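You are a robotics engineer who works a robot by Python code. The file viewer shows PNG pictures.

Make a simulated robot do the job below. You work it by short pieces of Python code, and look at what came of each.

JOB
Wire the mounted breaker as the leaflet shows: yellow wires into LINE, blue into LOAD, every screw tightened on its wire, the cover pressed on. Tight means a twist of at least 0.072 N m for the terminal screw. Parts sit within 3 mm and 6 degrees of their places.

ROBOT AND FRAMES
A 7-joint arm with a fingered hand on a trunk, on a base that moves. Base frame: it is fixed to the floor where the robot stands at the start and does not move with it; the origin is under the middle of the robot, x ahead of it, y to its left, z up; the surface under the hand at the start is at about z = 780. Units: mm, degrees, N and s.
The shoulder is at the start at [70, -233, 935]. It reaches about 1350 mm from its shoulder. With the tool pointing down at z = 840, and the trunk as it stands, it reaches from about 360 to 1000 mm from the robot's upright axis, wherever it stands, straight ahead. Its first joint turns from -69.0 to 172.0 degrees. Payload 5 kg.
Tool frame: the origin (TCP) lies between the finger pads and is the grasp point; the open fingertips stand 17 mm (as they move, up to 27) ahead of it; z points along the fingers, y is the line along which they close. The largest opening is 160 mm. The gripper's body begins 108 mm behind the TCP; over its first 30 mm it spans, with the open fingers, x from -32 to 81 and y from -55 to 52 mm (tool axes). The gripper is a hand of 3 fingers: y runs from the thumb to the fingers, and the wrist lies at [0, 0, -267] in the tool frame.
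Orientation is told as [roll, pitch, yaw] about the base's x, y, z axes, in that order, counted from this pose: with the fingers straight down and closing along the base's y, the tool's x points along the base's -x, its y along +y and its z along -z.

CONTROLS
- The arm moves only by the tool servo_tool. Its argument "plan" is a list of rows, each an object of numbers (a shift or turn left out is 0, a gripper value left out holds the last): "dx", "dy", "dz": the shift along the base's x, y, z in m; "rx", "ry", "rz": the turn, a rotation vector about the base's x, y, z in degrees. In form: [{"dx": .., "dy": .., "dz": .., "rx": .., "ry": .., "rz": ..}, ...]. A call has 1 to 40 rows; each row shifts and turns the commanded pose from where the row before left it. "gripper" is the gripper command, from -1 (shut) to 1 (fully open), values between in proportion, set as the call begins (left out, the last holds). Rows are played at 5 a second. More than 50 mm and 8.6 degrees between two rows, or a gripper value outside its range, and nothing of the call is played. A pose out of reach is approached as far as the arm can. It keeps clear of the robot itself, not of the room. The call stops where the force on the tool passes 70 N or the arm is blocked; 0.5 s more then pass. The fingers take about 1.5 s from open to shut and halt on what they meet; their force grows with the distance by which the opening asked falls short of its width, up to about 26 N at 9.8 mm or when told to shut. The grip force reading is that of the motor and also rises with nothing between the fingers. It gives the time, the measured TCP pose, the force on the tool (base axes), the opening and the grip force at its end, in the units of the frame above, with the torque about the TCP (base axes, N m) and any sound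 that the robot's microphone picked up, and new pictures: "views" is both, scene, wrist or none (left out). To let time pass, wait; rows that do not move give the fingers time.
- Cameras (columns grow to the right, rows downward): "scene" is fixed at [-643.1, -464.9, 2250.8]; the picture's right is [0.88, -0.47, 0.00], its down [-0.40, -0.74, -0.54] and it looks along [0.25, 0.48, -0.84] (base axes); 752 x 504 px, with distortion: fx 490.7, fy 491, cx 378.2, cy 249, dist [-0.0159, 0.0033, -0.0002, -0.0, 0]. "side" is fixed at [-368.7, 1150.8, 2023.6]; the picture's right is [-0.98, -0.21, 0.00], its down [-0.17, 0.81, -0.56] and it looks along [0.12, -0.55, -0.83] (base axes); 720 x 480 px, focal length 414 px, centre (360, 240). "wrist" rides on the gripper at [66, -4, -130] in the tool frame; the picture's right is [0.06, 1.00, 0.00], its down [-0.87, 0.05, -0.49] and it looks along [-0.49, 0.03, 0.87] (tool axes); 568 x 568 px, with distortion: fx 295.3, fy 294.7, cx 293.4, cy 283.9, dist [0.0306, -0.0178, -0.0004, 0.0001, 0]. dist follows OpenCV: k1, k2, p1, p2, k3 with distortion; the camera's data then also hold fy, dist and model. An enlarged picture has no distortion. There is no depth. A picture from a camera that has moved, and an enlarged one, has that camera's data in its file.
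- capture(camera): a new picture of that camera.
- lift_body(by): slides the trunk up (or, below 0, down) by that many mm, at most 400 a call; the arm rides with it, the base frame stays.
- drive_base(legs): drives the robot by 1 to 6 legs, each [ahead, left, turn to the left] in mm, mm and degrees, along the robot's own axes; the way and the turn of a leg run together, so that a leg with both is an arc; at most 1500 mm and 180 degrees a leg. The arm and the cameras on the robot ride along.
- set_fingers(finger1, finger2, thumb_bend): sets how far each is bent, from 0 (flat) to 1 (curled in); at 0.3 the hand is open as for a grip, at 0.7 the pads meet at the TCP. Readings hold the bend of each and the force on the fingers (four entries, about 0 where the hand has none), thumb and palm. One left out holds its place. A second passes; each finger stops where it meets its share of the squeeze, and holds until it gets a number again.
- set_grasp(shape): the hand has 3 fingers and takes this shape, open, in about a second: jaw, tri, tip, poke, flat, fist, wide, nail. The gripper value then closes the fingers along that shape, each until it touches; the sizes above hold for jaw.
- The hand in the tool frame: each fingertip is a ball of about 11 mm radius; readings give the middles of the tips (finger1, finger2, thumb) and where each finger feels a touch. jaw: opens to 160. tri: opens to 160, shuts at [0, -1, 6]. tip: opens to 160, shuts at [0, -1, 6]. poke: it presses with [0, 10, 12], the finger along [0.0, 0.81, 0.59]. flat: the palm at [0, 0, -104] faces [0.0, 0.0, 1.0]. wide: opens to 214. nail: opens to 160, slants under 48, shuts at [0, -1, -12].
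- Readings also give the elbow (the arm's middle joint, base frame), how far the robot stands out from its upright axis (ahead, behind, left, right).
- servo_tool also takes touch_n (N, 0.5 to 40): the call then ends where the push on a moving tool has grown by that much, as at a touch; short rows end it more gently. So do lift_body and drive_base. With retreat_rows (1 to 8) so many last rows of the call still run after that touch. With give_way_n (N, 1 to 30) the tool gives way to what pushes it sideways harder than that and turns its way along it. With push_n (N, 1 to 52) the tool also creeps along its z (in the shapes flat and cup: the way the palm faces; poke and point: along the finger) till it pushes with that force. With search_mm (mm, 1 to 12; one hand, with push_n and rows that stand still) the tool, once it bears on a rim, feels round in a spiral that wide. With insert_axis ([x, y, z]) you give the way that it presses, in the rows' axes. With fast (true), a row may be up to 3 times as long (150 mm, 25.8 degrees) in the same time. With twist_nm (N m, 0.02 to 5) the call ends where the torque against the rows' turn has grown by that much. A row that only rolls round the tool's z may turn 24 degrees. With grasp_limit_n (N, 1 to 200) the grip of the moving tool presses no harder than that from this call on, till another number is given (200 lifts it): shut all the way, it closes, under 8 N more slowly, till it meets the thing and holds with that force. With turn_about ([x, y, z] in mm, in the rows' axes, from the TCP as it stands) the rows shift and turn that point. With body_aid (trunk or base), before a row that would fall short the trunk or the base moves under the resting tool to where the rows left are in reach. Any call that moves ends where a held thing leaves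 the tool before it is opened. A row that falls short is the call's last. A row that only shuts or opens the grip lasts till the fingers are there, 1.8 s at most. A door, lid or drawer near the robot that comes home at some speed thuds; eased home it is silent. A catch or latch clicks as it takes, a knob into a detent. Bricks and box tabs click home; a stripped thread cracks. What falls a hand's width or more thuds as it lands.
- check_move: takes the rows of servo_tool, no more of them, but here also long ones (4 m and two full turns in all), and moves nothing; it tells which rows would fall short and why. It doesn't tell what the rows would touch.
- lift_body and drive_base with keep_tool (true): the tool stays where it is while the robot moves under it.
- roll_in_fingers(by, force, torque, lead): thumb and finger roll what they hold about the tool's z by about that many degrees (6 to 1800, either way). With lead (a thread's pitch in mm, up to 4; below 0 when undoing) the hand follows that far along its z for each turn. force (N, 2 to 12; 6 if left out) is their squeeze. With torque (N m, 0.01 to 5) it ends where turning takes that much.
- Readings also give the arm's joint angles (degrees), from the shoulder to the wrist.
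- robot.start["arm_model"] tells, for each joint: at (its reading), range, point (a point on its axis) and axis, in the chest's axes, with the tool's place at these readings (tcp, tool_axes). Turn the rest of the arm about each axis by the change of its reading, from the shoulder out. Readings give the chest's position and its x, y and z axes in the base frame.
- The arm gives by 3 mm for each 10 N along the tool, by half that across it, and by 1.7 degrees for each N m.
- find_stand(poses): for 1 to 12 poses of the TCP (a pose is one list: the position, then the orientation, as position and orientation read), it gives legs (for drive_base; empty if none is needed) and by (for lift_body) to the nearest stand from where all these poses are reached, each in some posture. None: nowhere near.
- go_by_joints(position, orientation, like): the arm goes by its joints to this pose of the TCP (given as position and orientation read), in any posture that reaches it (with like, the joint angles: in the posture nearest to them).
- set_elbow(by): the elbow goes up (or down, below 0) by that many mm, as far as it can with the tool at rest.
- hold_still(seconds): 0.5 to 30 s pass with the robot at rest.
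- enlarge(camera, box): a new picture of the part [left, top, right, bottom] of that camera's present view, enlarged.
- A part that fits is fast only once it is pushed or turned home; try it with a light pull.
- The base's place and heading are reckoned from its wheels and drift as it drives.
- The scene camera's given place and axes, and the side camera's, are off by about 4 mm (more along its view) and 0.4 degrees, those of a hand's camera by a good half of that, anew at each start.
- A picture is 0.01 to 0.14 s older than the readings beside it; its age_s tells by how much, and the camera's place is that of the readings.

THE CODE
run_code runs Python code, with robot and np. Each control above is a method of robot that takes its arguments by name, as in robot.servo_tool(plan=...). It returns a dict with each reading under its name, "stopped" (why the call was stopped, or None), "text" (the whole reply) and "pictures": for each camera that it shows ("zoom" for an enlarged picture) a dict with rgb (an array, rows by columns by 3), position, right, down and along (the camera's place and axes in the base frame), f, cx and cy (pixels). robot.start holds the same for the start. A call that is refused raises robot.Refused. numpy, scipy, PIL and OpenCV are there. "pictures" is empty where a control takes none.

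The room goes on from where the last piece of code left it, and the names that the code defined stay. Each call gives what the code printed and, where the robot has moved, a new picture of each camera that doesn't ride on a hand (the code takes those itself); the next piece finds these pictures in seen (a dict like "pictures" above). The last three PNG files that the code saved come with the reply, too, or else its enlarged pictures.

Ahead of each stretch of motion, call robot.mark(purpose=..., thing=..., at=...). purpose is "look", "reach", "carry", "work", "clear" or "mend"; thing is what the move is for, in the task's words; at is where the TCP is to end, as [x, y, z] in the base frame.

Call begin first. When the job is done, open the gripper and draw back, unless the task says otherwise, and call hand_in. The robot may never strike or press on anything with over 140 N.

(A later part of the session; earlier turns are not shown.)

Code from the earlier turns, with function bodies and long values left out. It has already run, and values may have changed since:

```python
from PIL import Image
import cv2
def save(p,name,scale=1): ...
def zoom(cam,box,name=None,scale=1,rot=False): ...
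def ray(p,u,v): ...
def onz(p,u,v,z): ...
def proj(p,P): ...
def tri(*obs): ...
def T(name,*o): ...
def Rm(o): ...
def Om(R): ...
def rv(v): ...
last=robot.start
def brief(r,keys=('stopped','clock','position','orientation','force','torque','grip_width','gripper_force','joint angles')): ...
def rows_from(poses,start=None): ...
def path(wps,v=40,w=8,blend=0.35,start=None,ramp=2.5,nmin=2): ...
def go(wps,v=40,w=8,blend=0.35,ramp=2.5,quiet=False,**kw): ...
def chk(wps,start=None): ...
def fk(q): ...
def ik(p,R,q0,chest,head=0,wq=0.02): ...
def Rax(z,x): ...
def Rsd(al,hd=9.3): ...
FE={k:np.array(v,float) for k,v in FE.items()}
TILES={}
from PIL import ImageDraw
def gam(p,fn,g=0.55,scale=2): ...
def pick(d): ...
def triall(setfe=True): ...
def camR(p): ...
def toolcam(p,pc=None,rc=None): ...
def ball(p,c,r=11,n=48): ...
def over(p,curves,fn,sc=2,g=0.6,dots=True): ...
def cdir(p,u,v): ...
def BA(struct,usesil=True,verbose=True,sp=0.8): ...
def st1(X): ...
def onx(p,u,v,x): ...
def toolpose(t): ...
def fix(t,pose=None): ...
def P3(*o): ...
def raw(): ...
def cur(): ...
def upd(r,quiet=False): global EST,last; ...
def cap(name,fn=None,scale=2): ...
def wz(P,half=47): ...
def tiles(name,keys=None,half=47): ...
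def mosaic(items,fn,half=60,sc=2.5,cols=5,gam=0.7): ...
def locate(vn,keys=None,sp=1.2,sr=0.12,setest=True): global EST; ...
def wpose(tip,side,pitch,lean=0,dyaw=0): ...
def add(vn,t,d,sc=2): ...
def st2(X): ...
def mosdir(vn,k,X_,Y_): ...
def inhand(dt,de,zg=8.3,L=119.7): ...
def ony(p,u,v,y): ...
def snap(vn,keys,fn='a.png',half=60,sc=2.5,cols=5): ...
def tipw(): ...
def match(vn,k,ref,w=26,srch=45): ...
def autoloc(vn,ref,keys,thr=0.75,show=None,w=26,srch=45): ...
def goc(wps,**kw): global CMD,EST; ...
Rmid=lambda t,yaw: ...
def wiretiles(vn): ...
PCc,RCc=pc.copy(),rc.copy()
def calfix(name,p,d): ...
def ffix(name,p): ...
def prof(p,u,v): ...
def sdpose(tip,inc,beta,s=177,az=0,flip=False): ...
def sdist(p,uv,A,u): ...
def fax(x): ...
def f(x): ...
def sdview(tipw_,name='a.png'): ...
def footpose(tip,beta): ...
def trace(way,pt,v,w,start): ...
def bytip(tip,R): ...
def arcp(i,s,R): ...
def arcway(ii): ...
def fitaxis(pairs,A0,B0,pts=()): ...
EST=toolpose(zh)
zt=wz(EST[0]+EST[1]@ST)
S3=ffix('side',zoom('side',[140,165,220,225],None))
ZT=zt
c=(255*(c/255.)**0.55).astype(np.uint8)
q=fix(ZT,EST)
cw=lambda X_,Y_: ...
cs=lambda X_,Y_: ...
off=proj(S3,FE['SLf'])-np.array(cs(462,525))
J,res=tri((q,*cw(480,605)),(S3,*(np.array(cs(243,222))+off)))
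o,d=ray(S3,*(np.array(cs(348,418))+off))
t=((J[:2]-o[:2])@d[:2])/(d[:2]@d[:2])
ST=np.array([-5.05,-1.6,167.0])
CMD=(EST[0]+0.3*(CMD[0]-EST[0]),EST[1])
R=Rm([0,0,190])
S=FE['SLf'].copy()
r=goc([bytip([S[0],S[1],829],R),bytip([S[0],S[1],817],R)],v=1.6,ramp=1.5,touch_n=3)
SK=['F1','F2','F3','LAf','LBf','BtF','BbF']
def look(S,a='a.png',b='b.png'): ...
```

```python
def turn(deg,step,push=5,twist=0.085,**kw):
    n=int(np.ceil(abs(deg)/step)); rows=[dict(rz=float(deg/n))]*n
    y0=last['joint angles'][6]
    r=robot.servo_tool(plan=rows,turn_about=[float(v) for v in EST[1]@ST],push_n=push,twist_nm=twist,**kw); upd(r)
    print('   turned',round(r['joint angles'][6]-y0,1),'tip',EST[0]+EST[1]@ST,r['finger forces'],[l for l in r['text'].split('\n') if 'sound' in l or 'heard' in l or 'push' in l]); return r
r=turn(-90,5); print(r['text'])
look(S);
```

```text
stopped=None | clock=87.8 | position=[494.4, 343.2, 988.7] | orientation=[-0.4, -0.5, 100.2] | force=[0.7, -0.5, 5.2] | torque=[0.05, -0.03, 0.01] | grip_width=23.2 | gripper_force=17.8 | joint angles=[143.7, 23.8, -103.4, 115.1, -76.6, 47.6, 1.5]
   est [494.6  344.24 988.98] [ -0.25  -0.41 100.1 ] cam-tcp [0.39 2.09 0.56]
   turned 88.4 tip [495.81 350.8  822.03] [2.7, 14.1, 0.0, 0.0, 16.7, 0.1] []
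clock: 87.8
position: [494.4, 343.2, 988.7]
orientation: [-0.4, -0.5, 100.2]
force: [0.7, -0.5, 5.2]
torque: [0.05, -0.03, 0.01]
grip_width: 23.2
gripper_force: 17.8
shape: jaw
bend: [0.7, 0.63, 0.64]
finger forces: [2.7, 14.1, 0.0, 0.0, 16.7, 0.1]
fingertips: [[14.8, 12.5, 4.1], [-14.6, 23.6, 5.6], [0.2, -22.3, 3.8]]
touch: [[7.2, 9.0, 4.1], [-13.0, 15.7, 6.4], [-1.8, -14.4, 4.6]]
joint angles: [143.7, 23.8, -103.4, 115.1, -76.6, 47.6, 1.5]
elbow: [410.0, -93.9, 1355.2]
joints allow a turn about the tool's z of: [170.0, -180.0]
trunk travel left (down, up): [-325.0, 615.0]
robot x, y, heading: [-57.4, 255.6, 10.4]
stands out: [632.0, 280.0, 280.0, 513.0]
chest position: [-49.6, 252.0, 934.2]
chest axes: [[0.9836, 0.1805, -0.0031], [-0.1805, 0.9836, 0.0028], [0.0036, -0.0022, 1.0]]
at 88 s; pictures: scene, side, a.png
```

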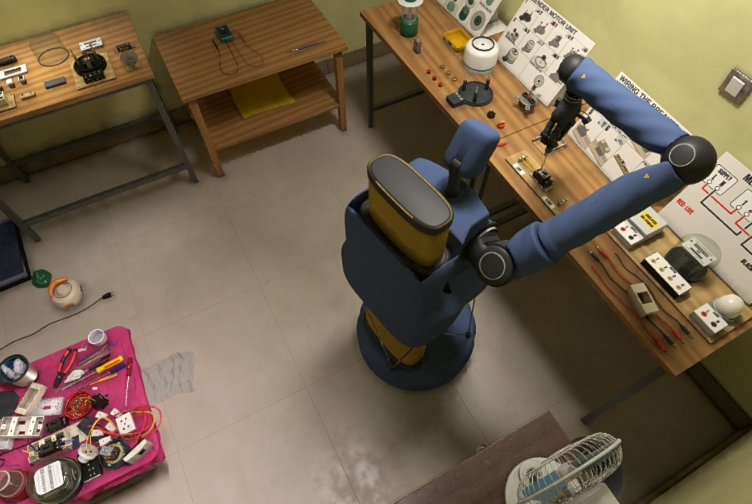

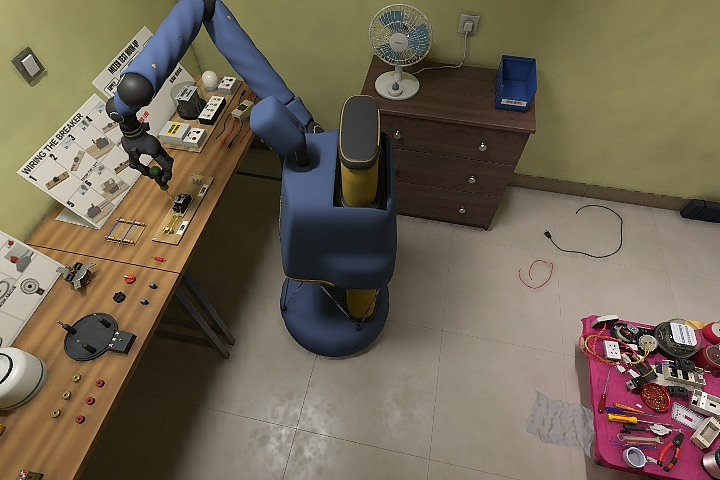

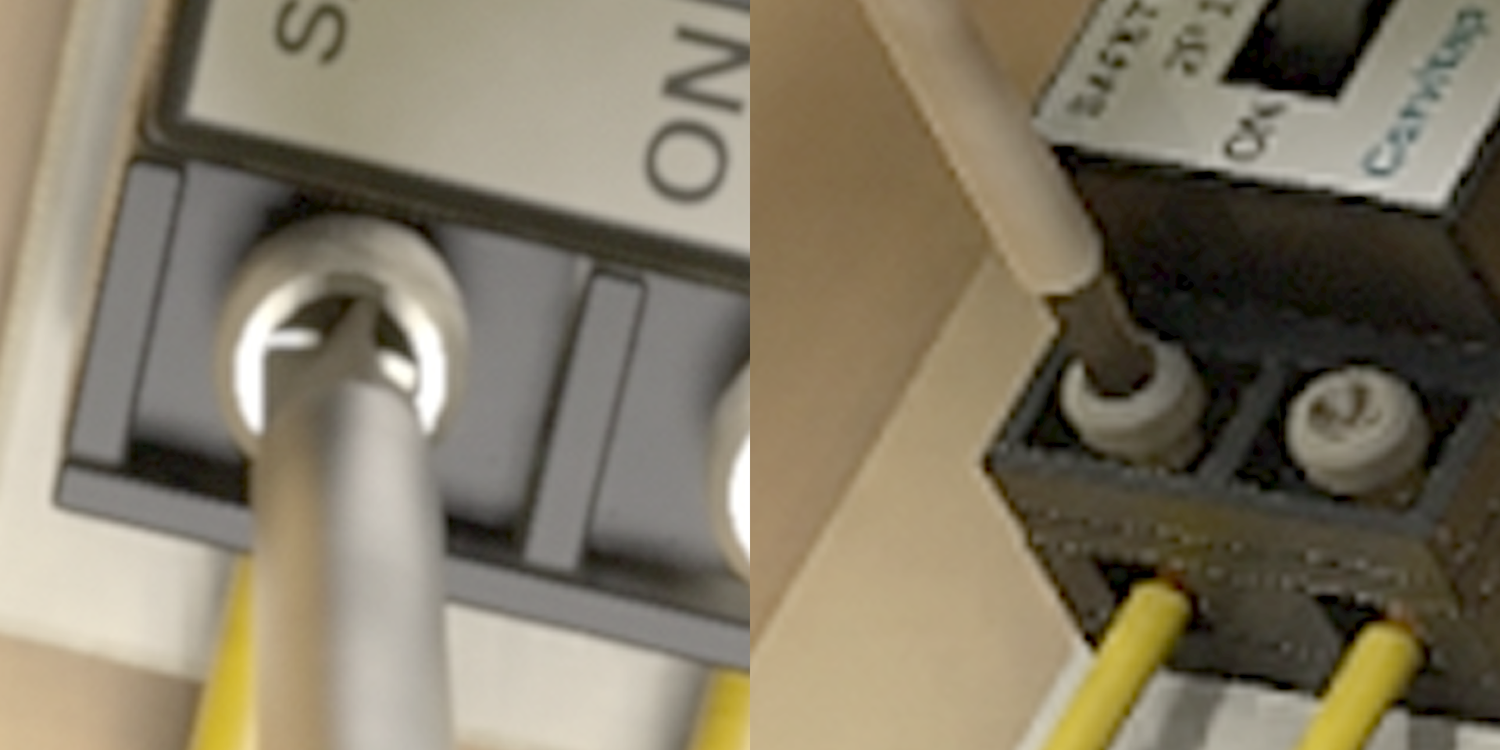

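```python
r=turn(-150,5)
z,s=look(S)
```

```text
stopped=None | clock=94.2 | position=[493.5, 356.2, 988.4] | orientation=[-0.4, 0.1, -49.8] | force=[-0.6, -0.3, 3.6] | torque=[-0.07, 0.09, 0.0] | grip_width=23.1 | gripper_force=18.2 | joint angles=[137.5, 22.9, -95.7, 113.1, -85.0, 45.4, 150.2]
   est [493.7  356.93 988.49] [ -0.27   0.08 -49.89] cam-tcp [0.39 1.46 0.18]
   turned 148.7 tip [494.97 351.72 821.49] [2.4, 14.2, 0.0, 0.0, 16.2, 0.0] []
at 94 s; pictures: scene, side, a.png
```

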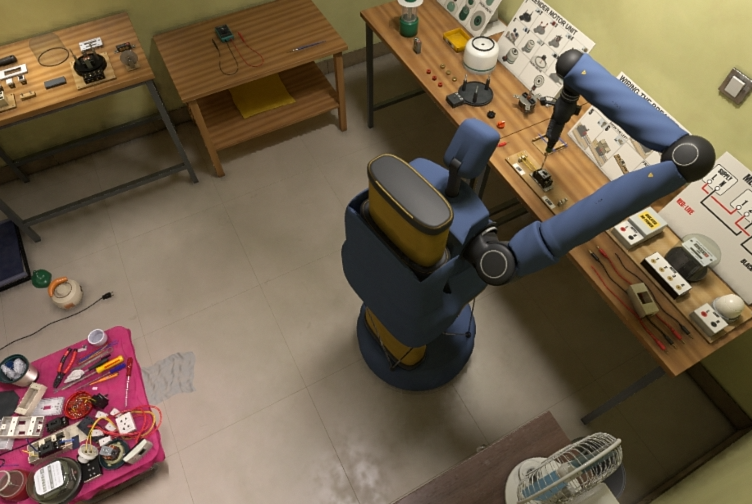

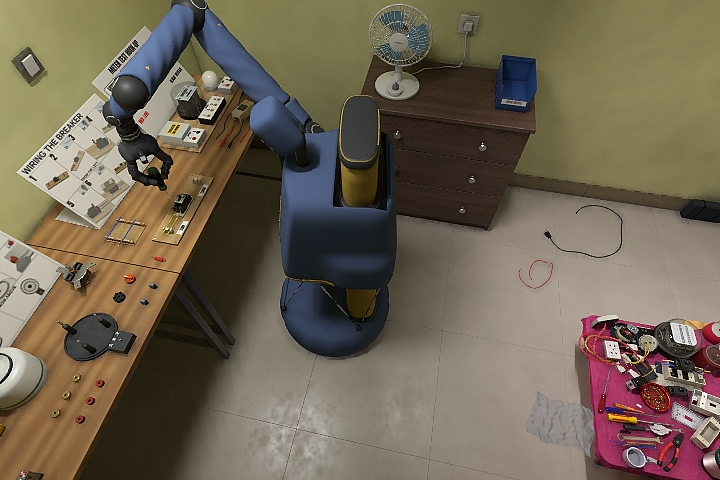

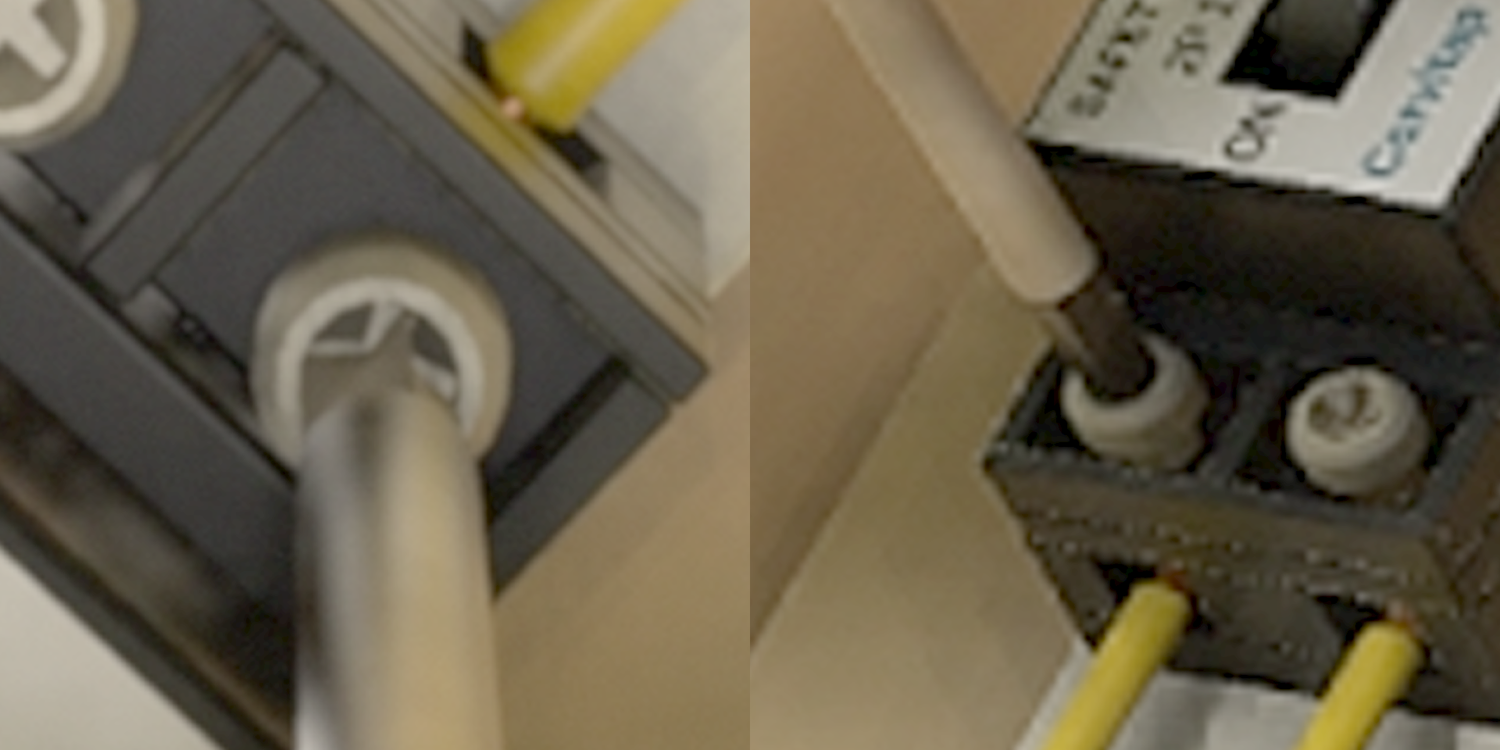

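```python
def rewind(deg=273,up=6.5,step=21):
    n=int(np.ceil(deg/step))+1; wts=np.ones(n);wts[0]=wts[-1]=0.5;wts*=deg/wts.sum()
    r=upd(robot.servo_tool(plan=[dict(dz=up*0.4/1000),dict(dz=up*0.6/1000)]),True)
    ta=[float(v) for v in EST[1]@ST]
    try: r=robot.servo_tool(plan=[dict(rz=float(w)) for w in wts],turn_about=ta)
    except robot.Refused as e:
        print('refused:',e); r=robot.servo_tool(plan=[dict(rz=float(w)) for w in wts],turn_about=ta,fast=True)
    upd(r); print(r['finger forces'],r['elbow']); return r
robot.mark(purpose='work',thing='far LINE screw',at=[500,352,995])
r=rewind()
SK=['F1','F2','F3','F4','LAf','LBf','LAn']
autoloc('v25',['v23','v18','v5'],SK,thr=0.85); print('tip',EST[0]+EST[1]@ST)
z,s=look(S)
```

```text
stopped=None | clock=98.4 | position=[500.1, 355.0, 993.7] | orientation=[-0.3, -0.3, -136.9] | force=[1.1, 0.5, -0.1] | torque=[-0.03, 0.01, 0.01] | grip_width=22.8 | gripper_force=18.0 | joint angles=[156.3, 18.2, -120.9, 114.6, -56.4, 54.1, -117.3]
   est [499.63 355.14 994.36] [  -0.31   -0.29 -136.94] cam-tcp [-0.94  0.28  1.31]
[2.2, 14.3, 0.0, 0.1, 15.4, 0.1] [315.2, -60.7, 1425.2]
{'F1': 0.96, 'F2': 0.96, 'F3': 0.54, 'F4': 0.37, 'LAf': 0.93, 'LBf': 0.6, 'LAn': 0.6}
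v25 located [499.41 354.66 994.  ] [  -0.26   -0.3  -136.98] corr [-0.23 -0.48 -0.36 -0.04 -0.02 -0.05] rms 0.06
tip [493.47 352.35 827.03]
at 98 s; pictures: scene, side, a.png
```

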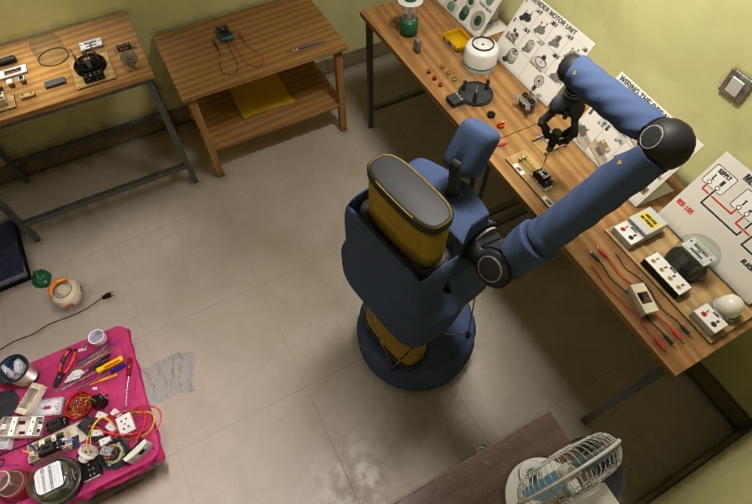

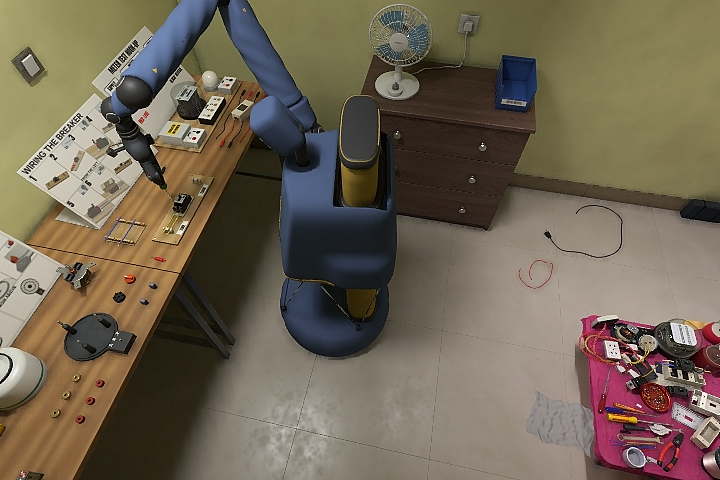

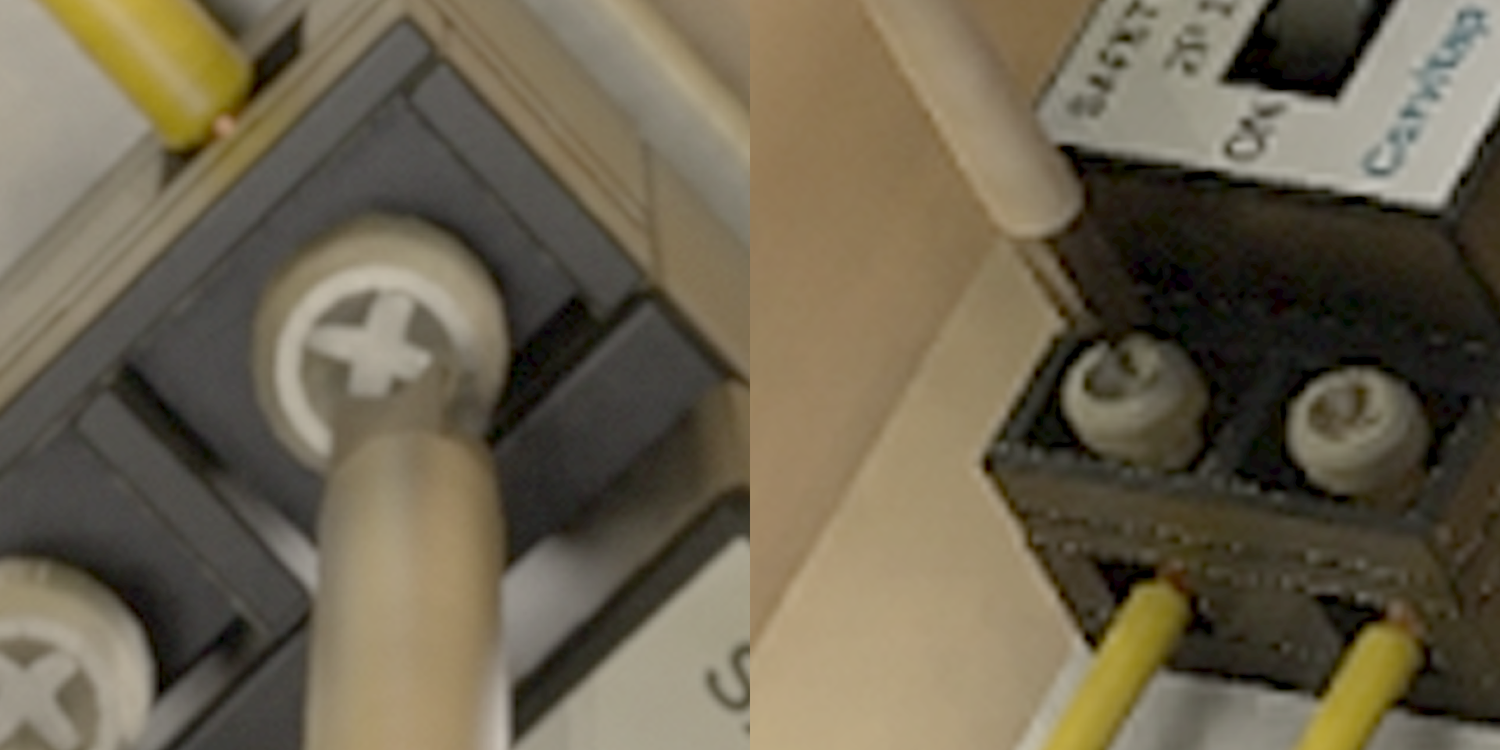

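```python
GRIP=np.array([-5.7,1.6,6.]); LZ=167.0
LOOK={}
def look(S,a='a.png'):
    z=wz(S); q=fix(z,EST); u,v=proj(q,S); M=np.array([[5,0,375-5*u],[0,5,375-5*v]])
    c=cv2.warpAffine(np.asarray(z['rgb']).astype(np.uint8),M,(750,750),flags=cv2.INTER_CUBIC); im=Image.fromarray((255*(c/255.)**0.55).astype(np.uint8))
    LOOK.update(z=z,u=u,v=v,sc=5); d=ImageDraw.Draw(im); tq=toolcam(z,PCc,RCc)
    J=GRIP+(ST-GRIP)*(LZ-14.5-6)/(LZ-6)
    for t in np.linspace(0,2*np.pi,24,endpoint=False):
        x,y=(proj(tq,J+3.1*np.array([np.cos(t),np.sin(t),0]))-[u,v])*5+375; d.ellipse([x-1.5,y-1.5,x+1.5,y+1.5],fill=(255,0,255))
    LOOK['J']=(proj(tq,J)-[u,v])*5+375
    for s_ in(-1,1): d.line([375+s_*5,375,375+s_*12,375],fill=(0,255,0));d.line([375,375+s_*5,375,375+s_*12],fill=(0,255,0))
    s=ffix('side',zoom('side',[140,165,220,225])); u,v=proj(s,S); M=np.array([[6,0,375-6*u],[0,6,375-6*v]])
    c=cv2.warpAffine(np.asarray(s['rgb']).astype(np.uint8),M,(750,750),flags=cv2.INTER_CUBIC); im2=Image.fromarray((255*(c/255.)**0.55).astype(np.uint8))
    o=Image.new('RGB',(1500,750));o.paste(im,(0,0));o.paste(im2,(750,0));o.save(a); print('predicted junction px',LOOK['J'].round(0)); return z,s
def lookray(X_,Y_):
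    return ray(toolcam(LOOK['z'],PCc,RCc),LOOK['u']+(X_-375)/LOOK['sc'],LOOK['v']+(Y_-375)/LOOK['sc'])
def settip(X_,Y_):
    global ST
    o,d=lookray(X_,Y_); J=o+d*(LZ-14.5-o[2])/d[2]; ST=GRIP+(J-GRIP)*(LZ-6)/(LZ-14.5-6); print('ST',ST,'tip',EST[0]+EST[1]@ST)
def screwat(X_,Y_,zt):
    o,d=lookray(X_,Y_); o=EST[0]+EST[1]@o; d=EST[1]@d; return o+d*(zt-o[2])/d[2]
u,v=proj(fix(z,EST),S); LOOK.update(z=z,u=u,v=v,sc=4.6875)
settip(411,522); print(screwat(375,368,824.7))
zh=wz(EST[0]+EST[1]@np.array([0,0,30.]),80); gam(zh,'b.png',0.5,2)
look(S);
```

```text
ST [ -7.13   2.08 167.  ] tip [494.47 348.24 827.03]
[494.33 349.98 824.7 ]
predicted junction px [413. 532.]
at 98 s; pictures: b.png, a.png
```

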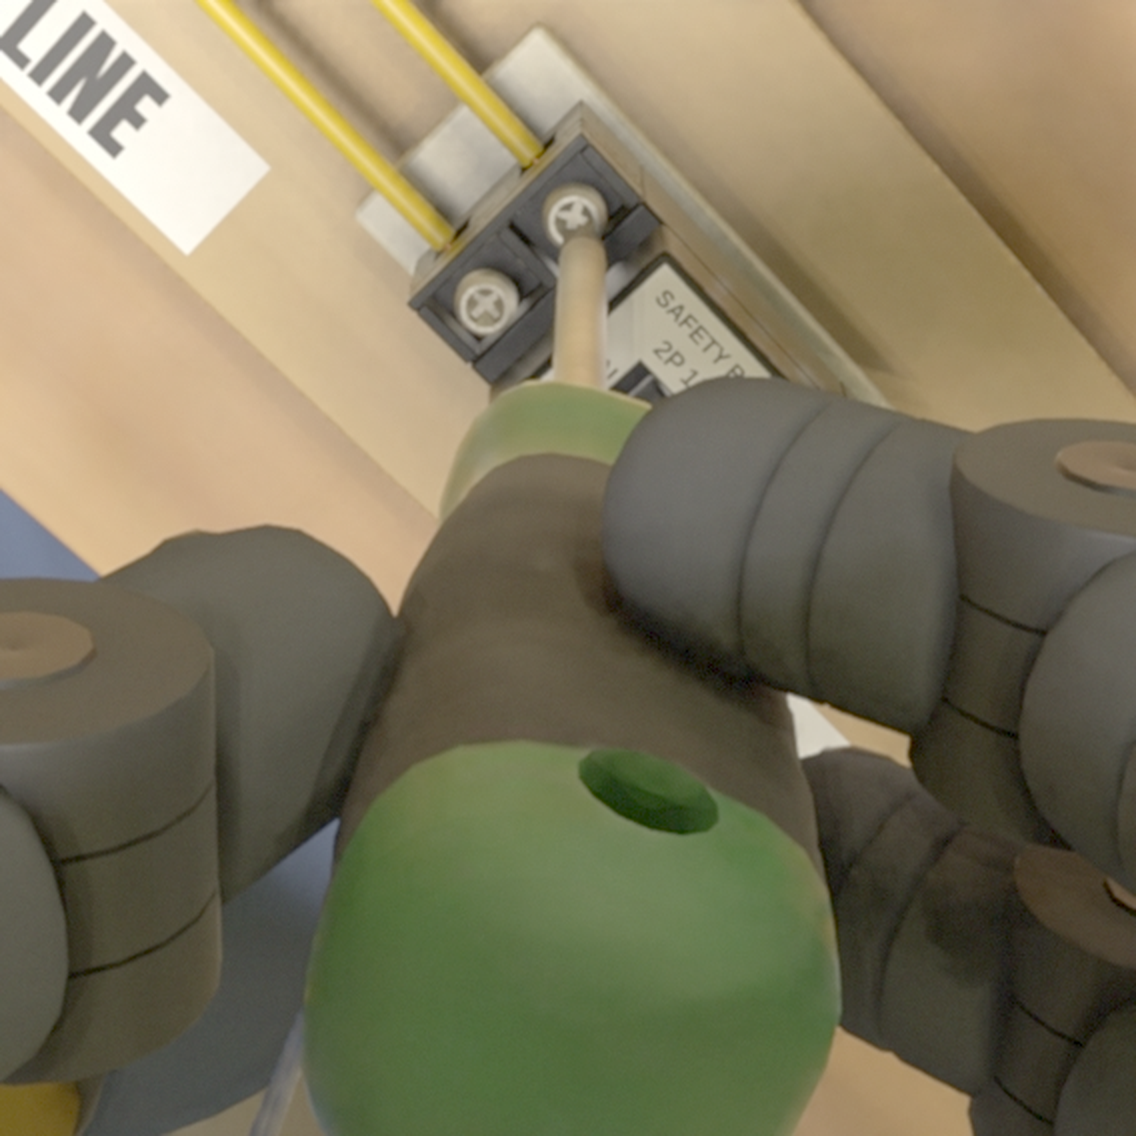

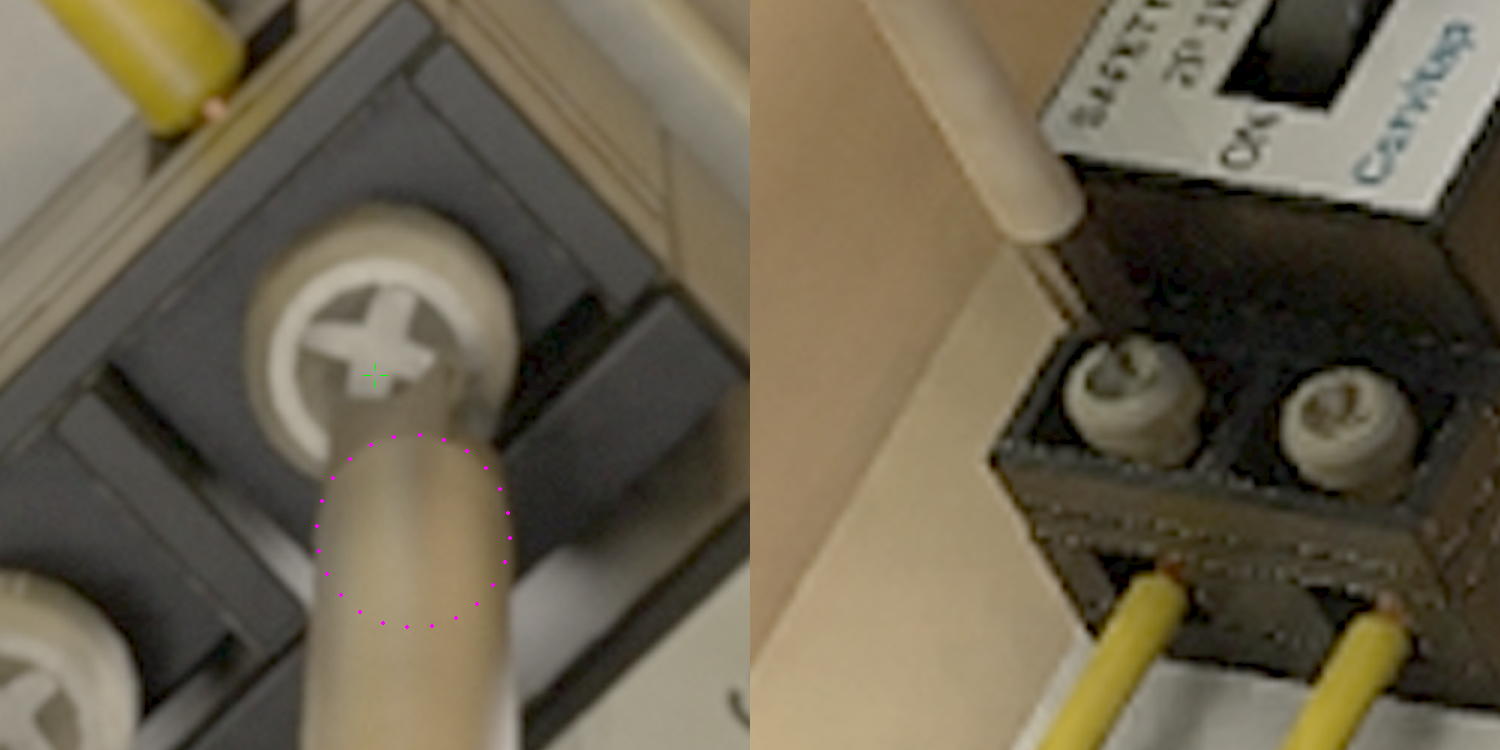

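```python
def seat(S,ztop,yaw=None):
    """move the tip over S and down into the recess; hand upright"""
    global CMD
    CMD=EST; R=Rm([0,0,Om(EST[1])[2] if yaw is None else yaw]); t0=(EST[0]+EST[1]@ST)[2]
    r=goc([bytip([S[0],S[1],max(ztop+0.6,t0-1.5 if t0<ztop+4 else ztop+2)],R),bytip([S[0],S[1],ztop-8],R)],v=1.6,ramp=1.2,blend=0.2,touch_n=3)
    print('seated depth',round(ztop-(EST[0]+EST[1]@ST)[2],1)); return ztop-(EST[0]+EST[1]@ST)[2]
dep=seat(S,824.7)
if dep>1.8:
    r=turn(-255,6.5)
look(S);
```

```text
stopped=stopped in row 7: the force on the tool changed by as much as was asked; the commanded pose now lies on the row's line, as far along as the tool got | clock=100.2 | position=[499.4, 357.0, 988.3] | orientation=[0.0, -0.2, -137.0] | force=[-0.1, -1.5, 1.1] | torque=[0.04, 0.01, 0.01] | grip_width=22.9 | gripper_force=18.3 | joint angles=[153.7, 19.0, -117.4, 114.6, -60.7, 52.6, -118.0]
   est [498.56 357.22 988.82] [   0.1    -0.11 -137.01] cam-tcp [-1.69  0.43  1.04]
seated depth 2.9
stopped=None | clock=108.7 | position=[486.2, 349.6, 986.2] | orientation=[0.2, 0.3, -32.5] | force=[-0.1, -0.2, 3.2] | torque=[0.02, -0.05, 0.0] | grip_width=23.6 | gripper_force=18.6 | joint angles=[137.3, 23.9, -94.6, 114.6, -84.9, 45.2, 133.9]
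   est [485.65 350.42 987.2 ] [  0.26   0.19 -32.41] cam-tcp [-1.09  1.64  2.  ]
   turned 251.9 tip [492.72 349.31 820.19] [2.5, 15.7, 0.0, 0.1, 16.6, 0.1] []
predicted junction px [334. 413.]
at 109 s; pictures: scene, side, a.png
```

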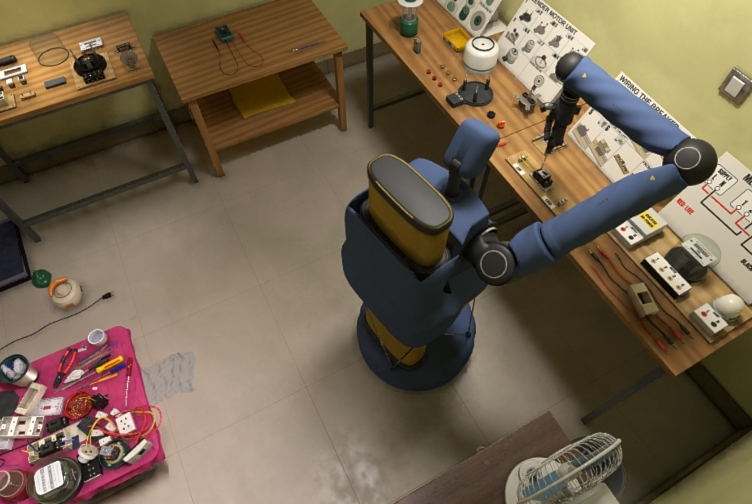

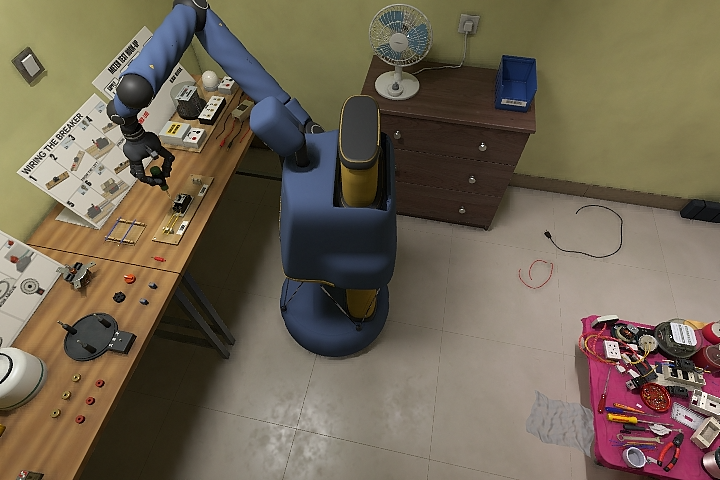

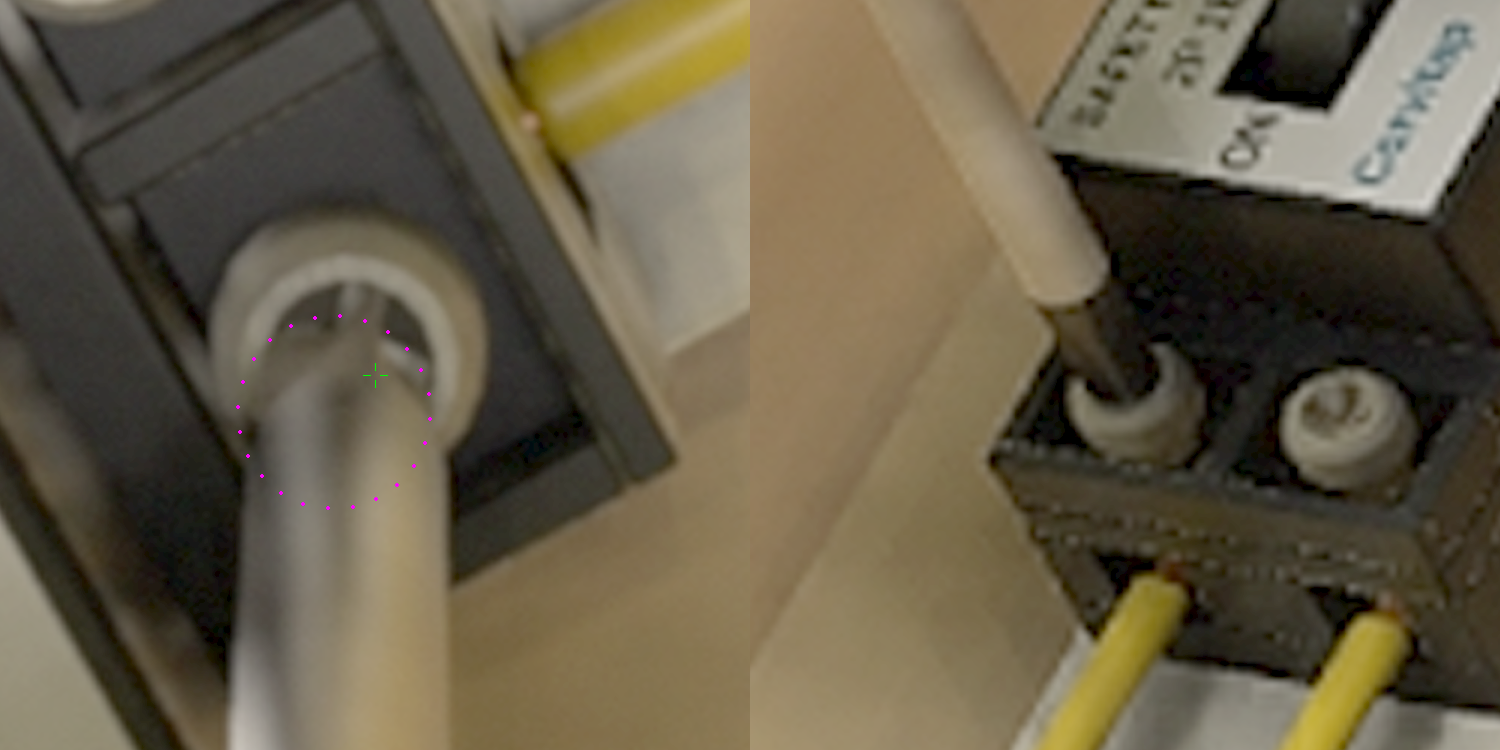

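```python
r=rewind()
autoloc('v26',['v23','v25'],SK,thr=0.85); print('tip',EST[0]+EST[1]@ST)
z,s=look(S)
```

```text
refused: row 2 steps farther than a row can; nothing moved
stopped=None | clock=112.8 | position=[494.9, 355.4, 992.3] | orientation=[-0.2, 0.5, -119.2] | force=[-1.3, -1.1, -0.8] | torque=[0.01, 0.02, 0.03] | grip_width=23.9 | gripper_force=17.7 | joint angles=[155.9, 18.9, -119.3, 115.3, -57.3, 53.2, -134.4]
   est [494.12 355.58 992.81] [  -0.13    0.41 -119.14] cam-tcp [-1.56  0.36  1.03]
[2.3, 15.0, 0.0, 0.1, 16.0, 0.1] [317.8, -66.5, 1422.5]
{'F1': 0.97, 'F2': 0.99, 'F3': 0.36, 'LAf': 0.97, 'LBf': 0.54}
v26 located [494.96 355.63 992.09] [  -0.09    0.41 -119.12] corr [ 0.84  0.05 -0.73 -0.02 -0.04  0.02] rms 0.06
tip [493.68 349.57 825.04]
predicted junction px [363. 501.]
at 113 s; pictures: scene, side, a.png
```

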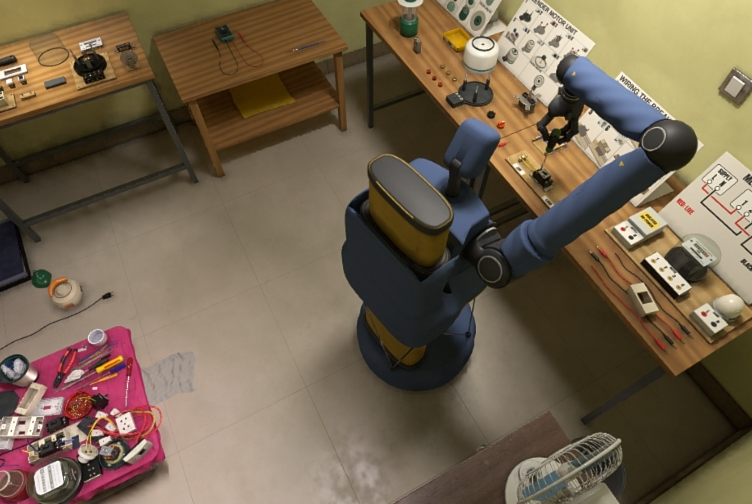

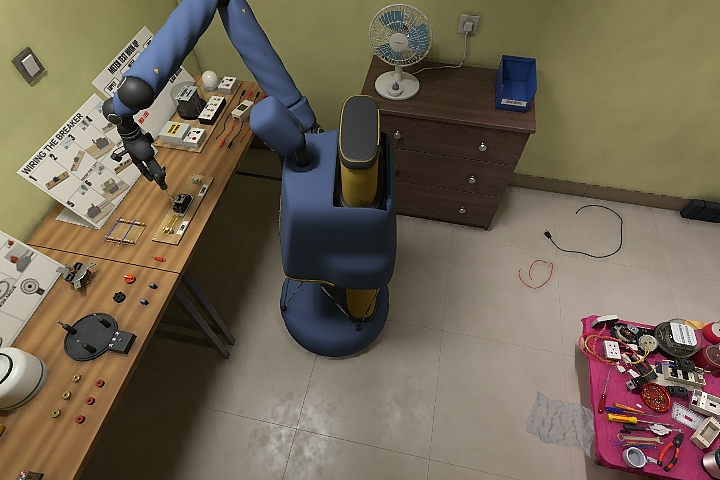

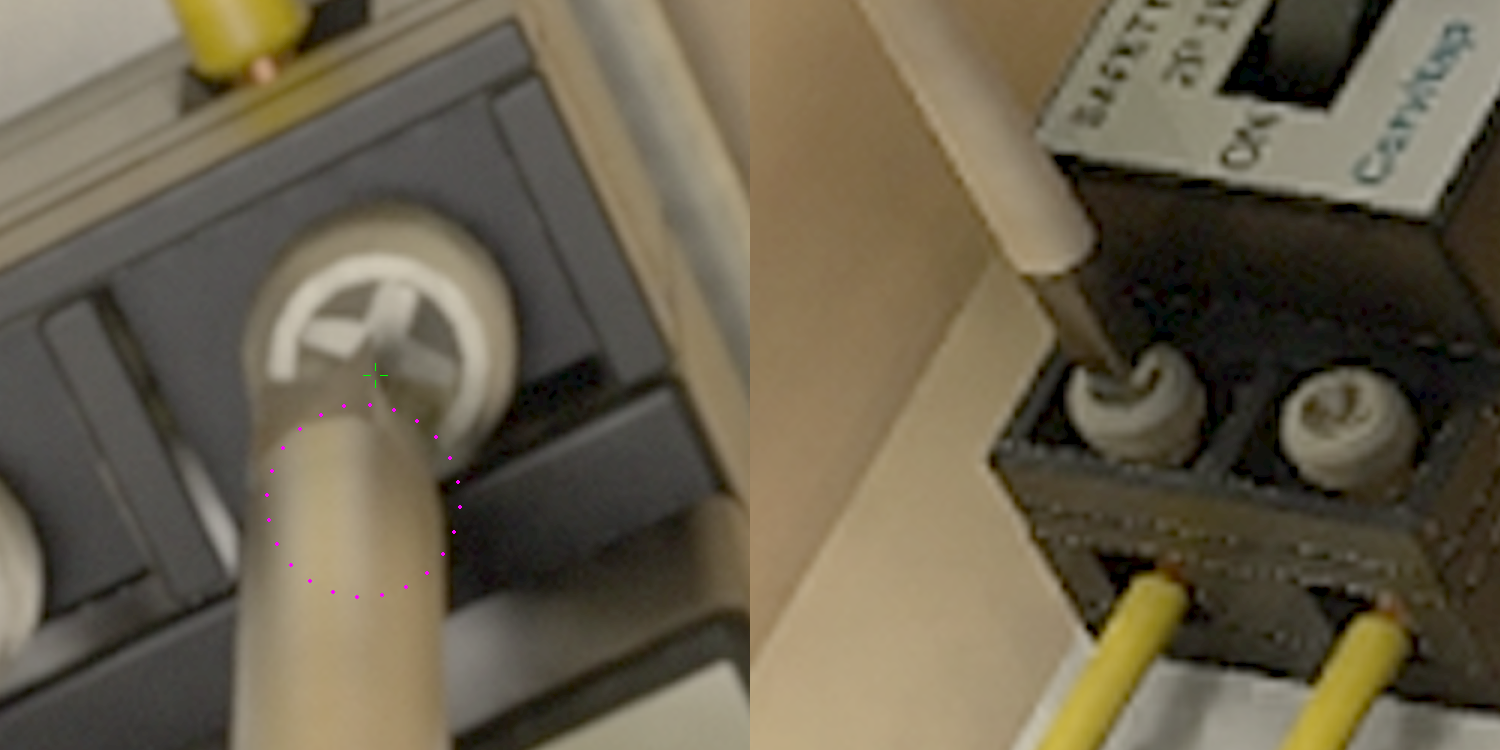

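```python
settip(346,512); print(screwat(377,365,824.0))
dep=seat(S,824.0)
if dep>1.8:
    r=turn(-130,5)
    if not r['stopped']: r=turn(-140,5)
look(S);
```

```text
ST [ -7.55   1.49 167.  ] tip [492.96 349.49 825.03]
[494.35 349.88 824.  ]
stopped=stopped in row 6: the force on the tool changed by as much as was asked; the commanded pose now lies on the row's line, as far along as the tool got | clock=114.5 | position=[496.1, 356.9, 987.0] | orientation=[-0.2, -0.3, -119.3] | force=[0.0, 0.3, -0.2] | torque=[0.01, -0.05, 0.0] | grip_width=23.9 | gripper_force=18.5 | joint angles=[153.3, 19.3, -116.8, 114.8, -61.1, 52.4, -135.6]
   est [496.89 356.75 987.22] [  -0.1    -0.12 -119.18] cam-tcp [ 1.57 -0.3   0.43]
seated depth 3.8
stopped=None | clock=120.1 | position=[497.8, 344.9, 987.4] | orientation=[0.5, -0.3, 111.2] | force=[0.0, 0.4, 4.2] | torque=[0.01, 0.04, 0.0] | grip_width=21.8 | gripper_force=17.6 | joint angles=[142.8, 23.7, -102.9, 114.2, -78.2, 47.8, -10.7]
   est [497.79 345.01 987.46] [  0.55  -0.24 111.05] cam-tcp [-0.01  0.21  0.12]
   turned 124.9 tip [491.93 351.58 820.52] [2.6, 13.8, 0.0, 0.1, 14.9, 0.1] []
stopped=None | clock=126.2 | position=[483.0, 350.3, 986.0] | orientation=[0.5, -0.3, -29.2] | force=[0.2, 0.3, 3.7] | torque=[0.04, -0.11, 0.02] | grip_width=21.7 | gripper_force=18.1 | joint angles=[137.4, 23.9, -94.2, 115.3, -84.8, 44.9, 131.5]
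   est [481.96 350.84 986.77] [  0.44  -0.34 -29.2 ] cam-tcp [-2.07  1.09  1.53]
   turned 142.2 tip [490.78 349.1  819.83] [2.4, 15.8, 0.0, 0.0, 15.9, 0.0] []
predicted junction px [306. 356.]
at 126 s; pictures: scene, side, a.png
```

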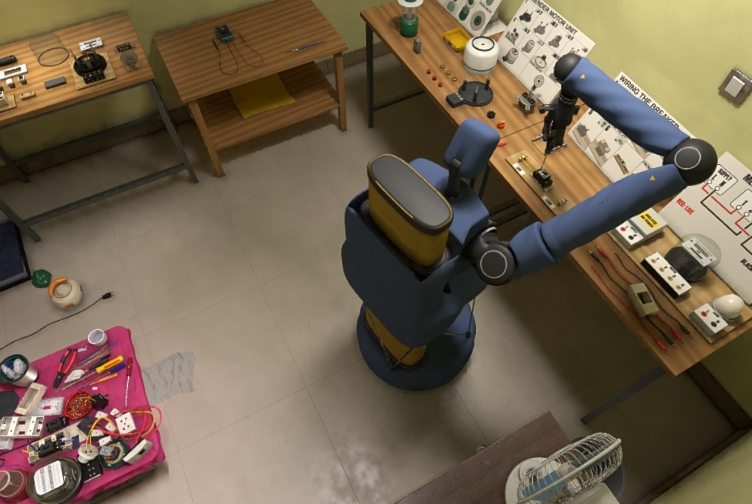

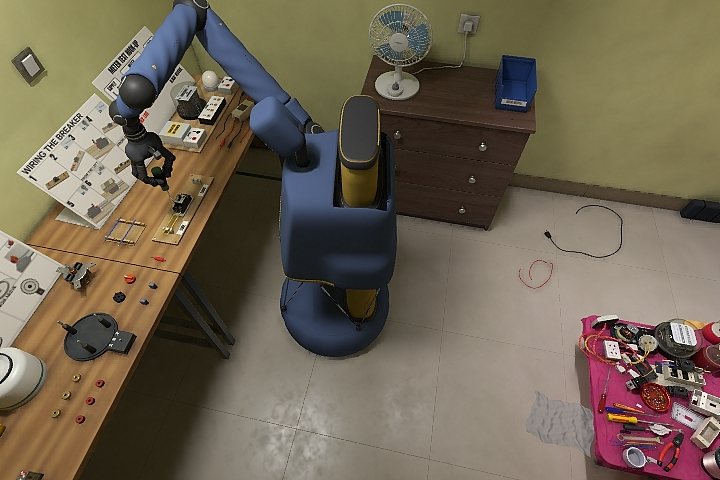

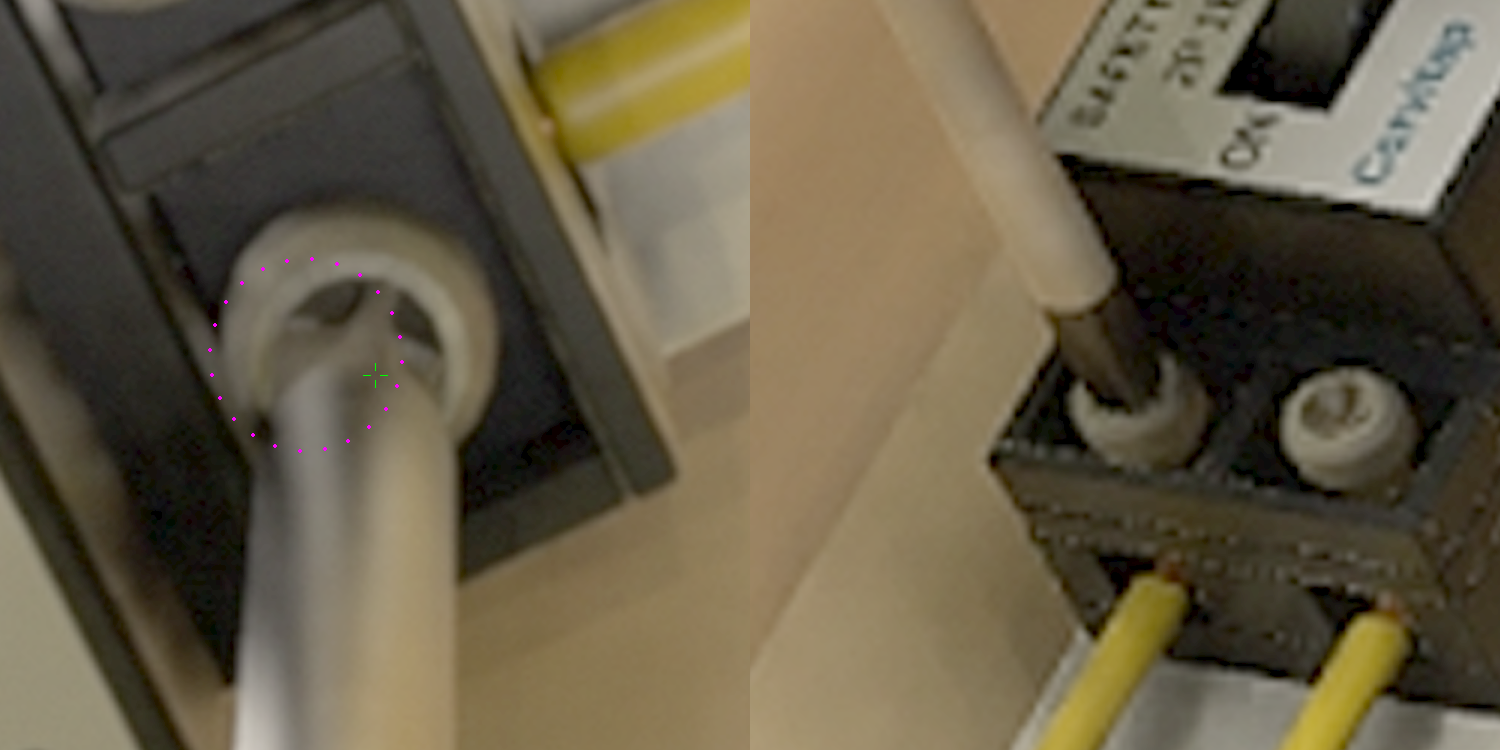

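```python
def rewind(deg=272,up=7,step=21):
    n=int(np.ceil(deg/step))+1; wts=np.ones(n);wts[0]=wts[-1]=0.5;wts*=deg/wts.sum()
    rows=[dict(dz=up*0.35/1000),dict(dz=up*0.45/1000),dict(dz=up*0.2/1000)]+[dict(rz=float(w)) for w in wts]
    r=robot.servo_tool(plan=rows,turn_about=[float(v) for v in EST[1]@ST],fast=True)
    upd(r); print(r['finger forces'],r['fingertips']); return r
def seat(S,ztop,dyaw=0,level=0.0):
    global CMD
    CMD=EST; o=Om(EST[1]); R=Rm([o[0]*(1-level),o[1]*(1-level),o[2]+dyaw]); t0=(EST[0]+EST[1]@ST)[2]
    r=goc([bytip([S[0],S[1],max(ztop+0.6,min(t0-1,ztop+2))],R),bytip([S[0],S[1],ztop-8],R)],v=1.6,ramp=1.2,blend=0.2,touch_n=3)
    d=ztop-(EST[0]+EST[1]@ST)[2]; print('seated depth',round(d,1)); return d
settip(356,462)
r=rewind()
autoloc('v27',['v23','v25','v26'],SK,thr=0.85); print('tip',EST[0]+EST[1]@ST)
z,s=look(S)
```

```text
ST [-11.22   3.52 167.  ] tip [494.97 349.07 819.87]
stopped=None | clock=130.2 | position=[495.0, 362.8, 992.5] | orientation=[0.1, -0.2, -117.2] | force=[-0.3, -0.2, 0.1] | torque=[0.02, -0.03, -0.01] | grip_width=22.1 | gripper_force=18.0 | joint angles=[156.0, 17.6, -119.9, 114.4, -56.9, 53.8, -136.5]
   est [495.   363.09 992.31] [   0.19   -0.09 -117.17] cam-tcp [ 0.01  0.58 -0.38]
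[2.4, 14.1, 0.1, 0.1, 15.3, 0.1] [[14.7, 11.5, 2.9], [-15.3, 22.9, 5.8], [0.1, -23.2, 4.7]]
{'F1': 0.99, 'F2': 1.0, 'F3': 0.34, 'LAf': 0.99, 'LBf': 0.55}
v27 located [496.16 362.3  992.46] [   0.24   -0.09 -117.19] corr [ 1.16 -0.79  0.15 -0.02 -0.04 -0.02] rms 0.03
tip [494.65 350.16 825.5 ]
predicted junction px [380. 470.]
at 130 s; pictures: scene, side, a.png
```

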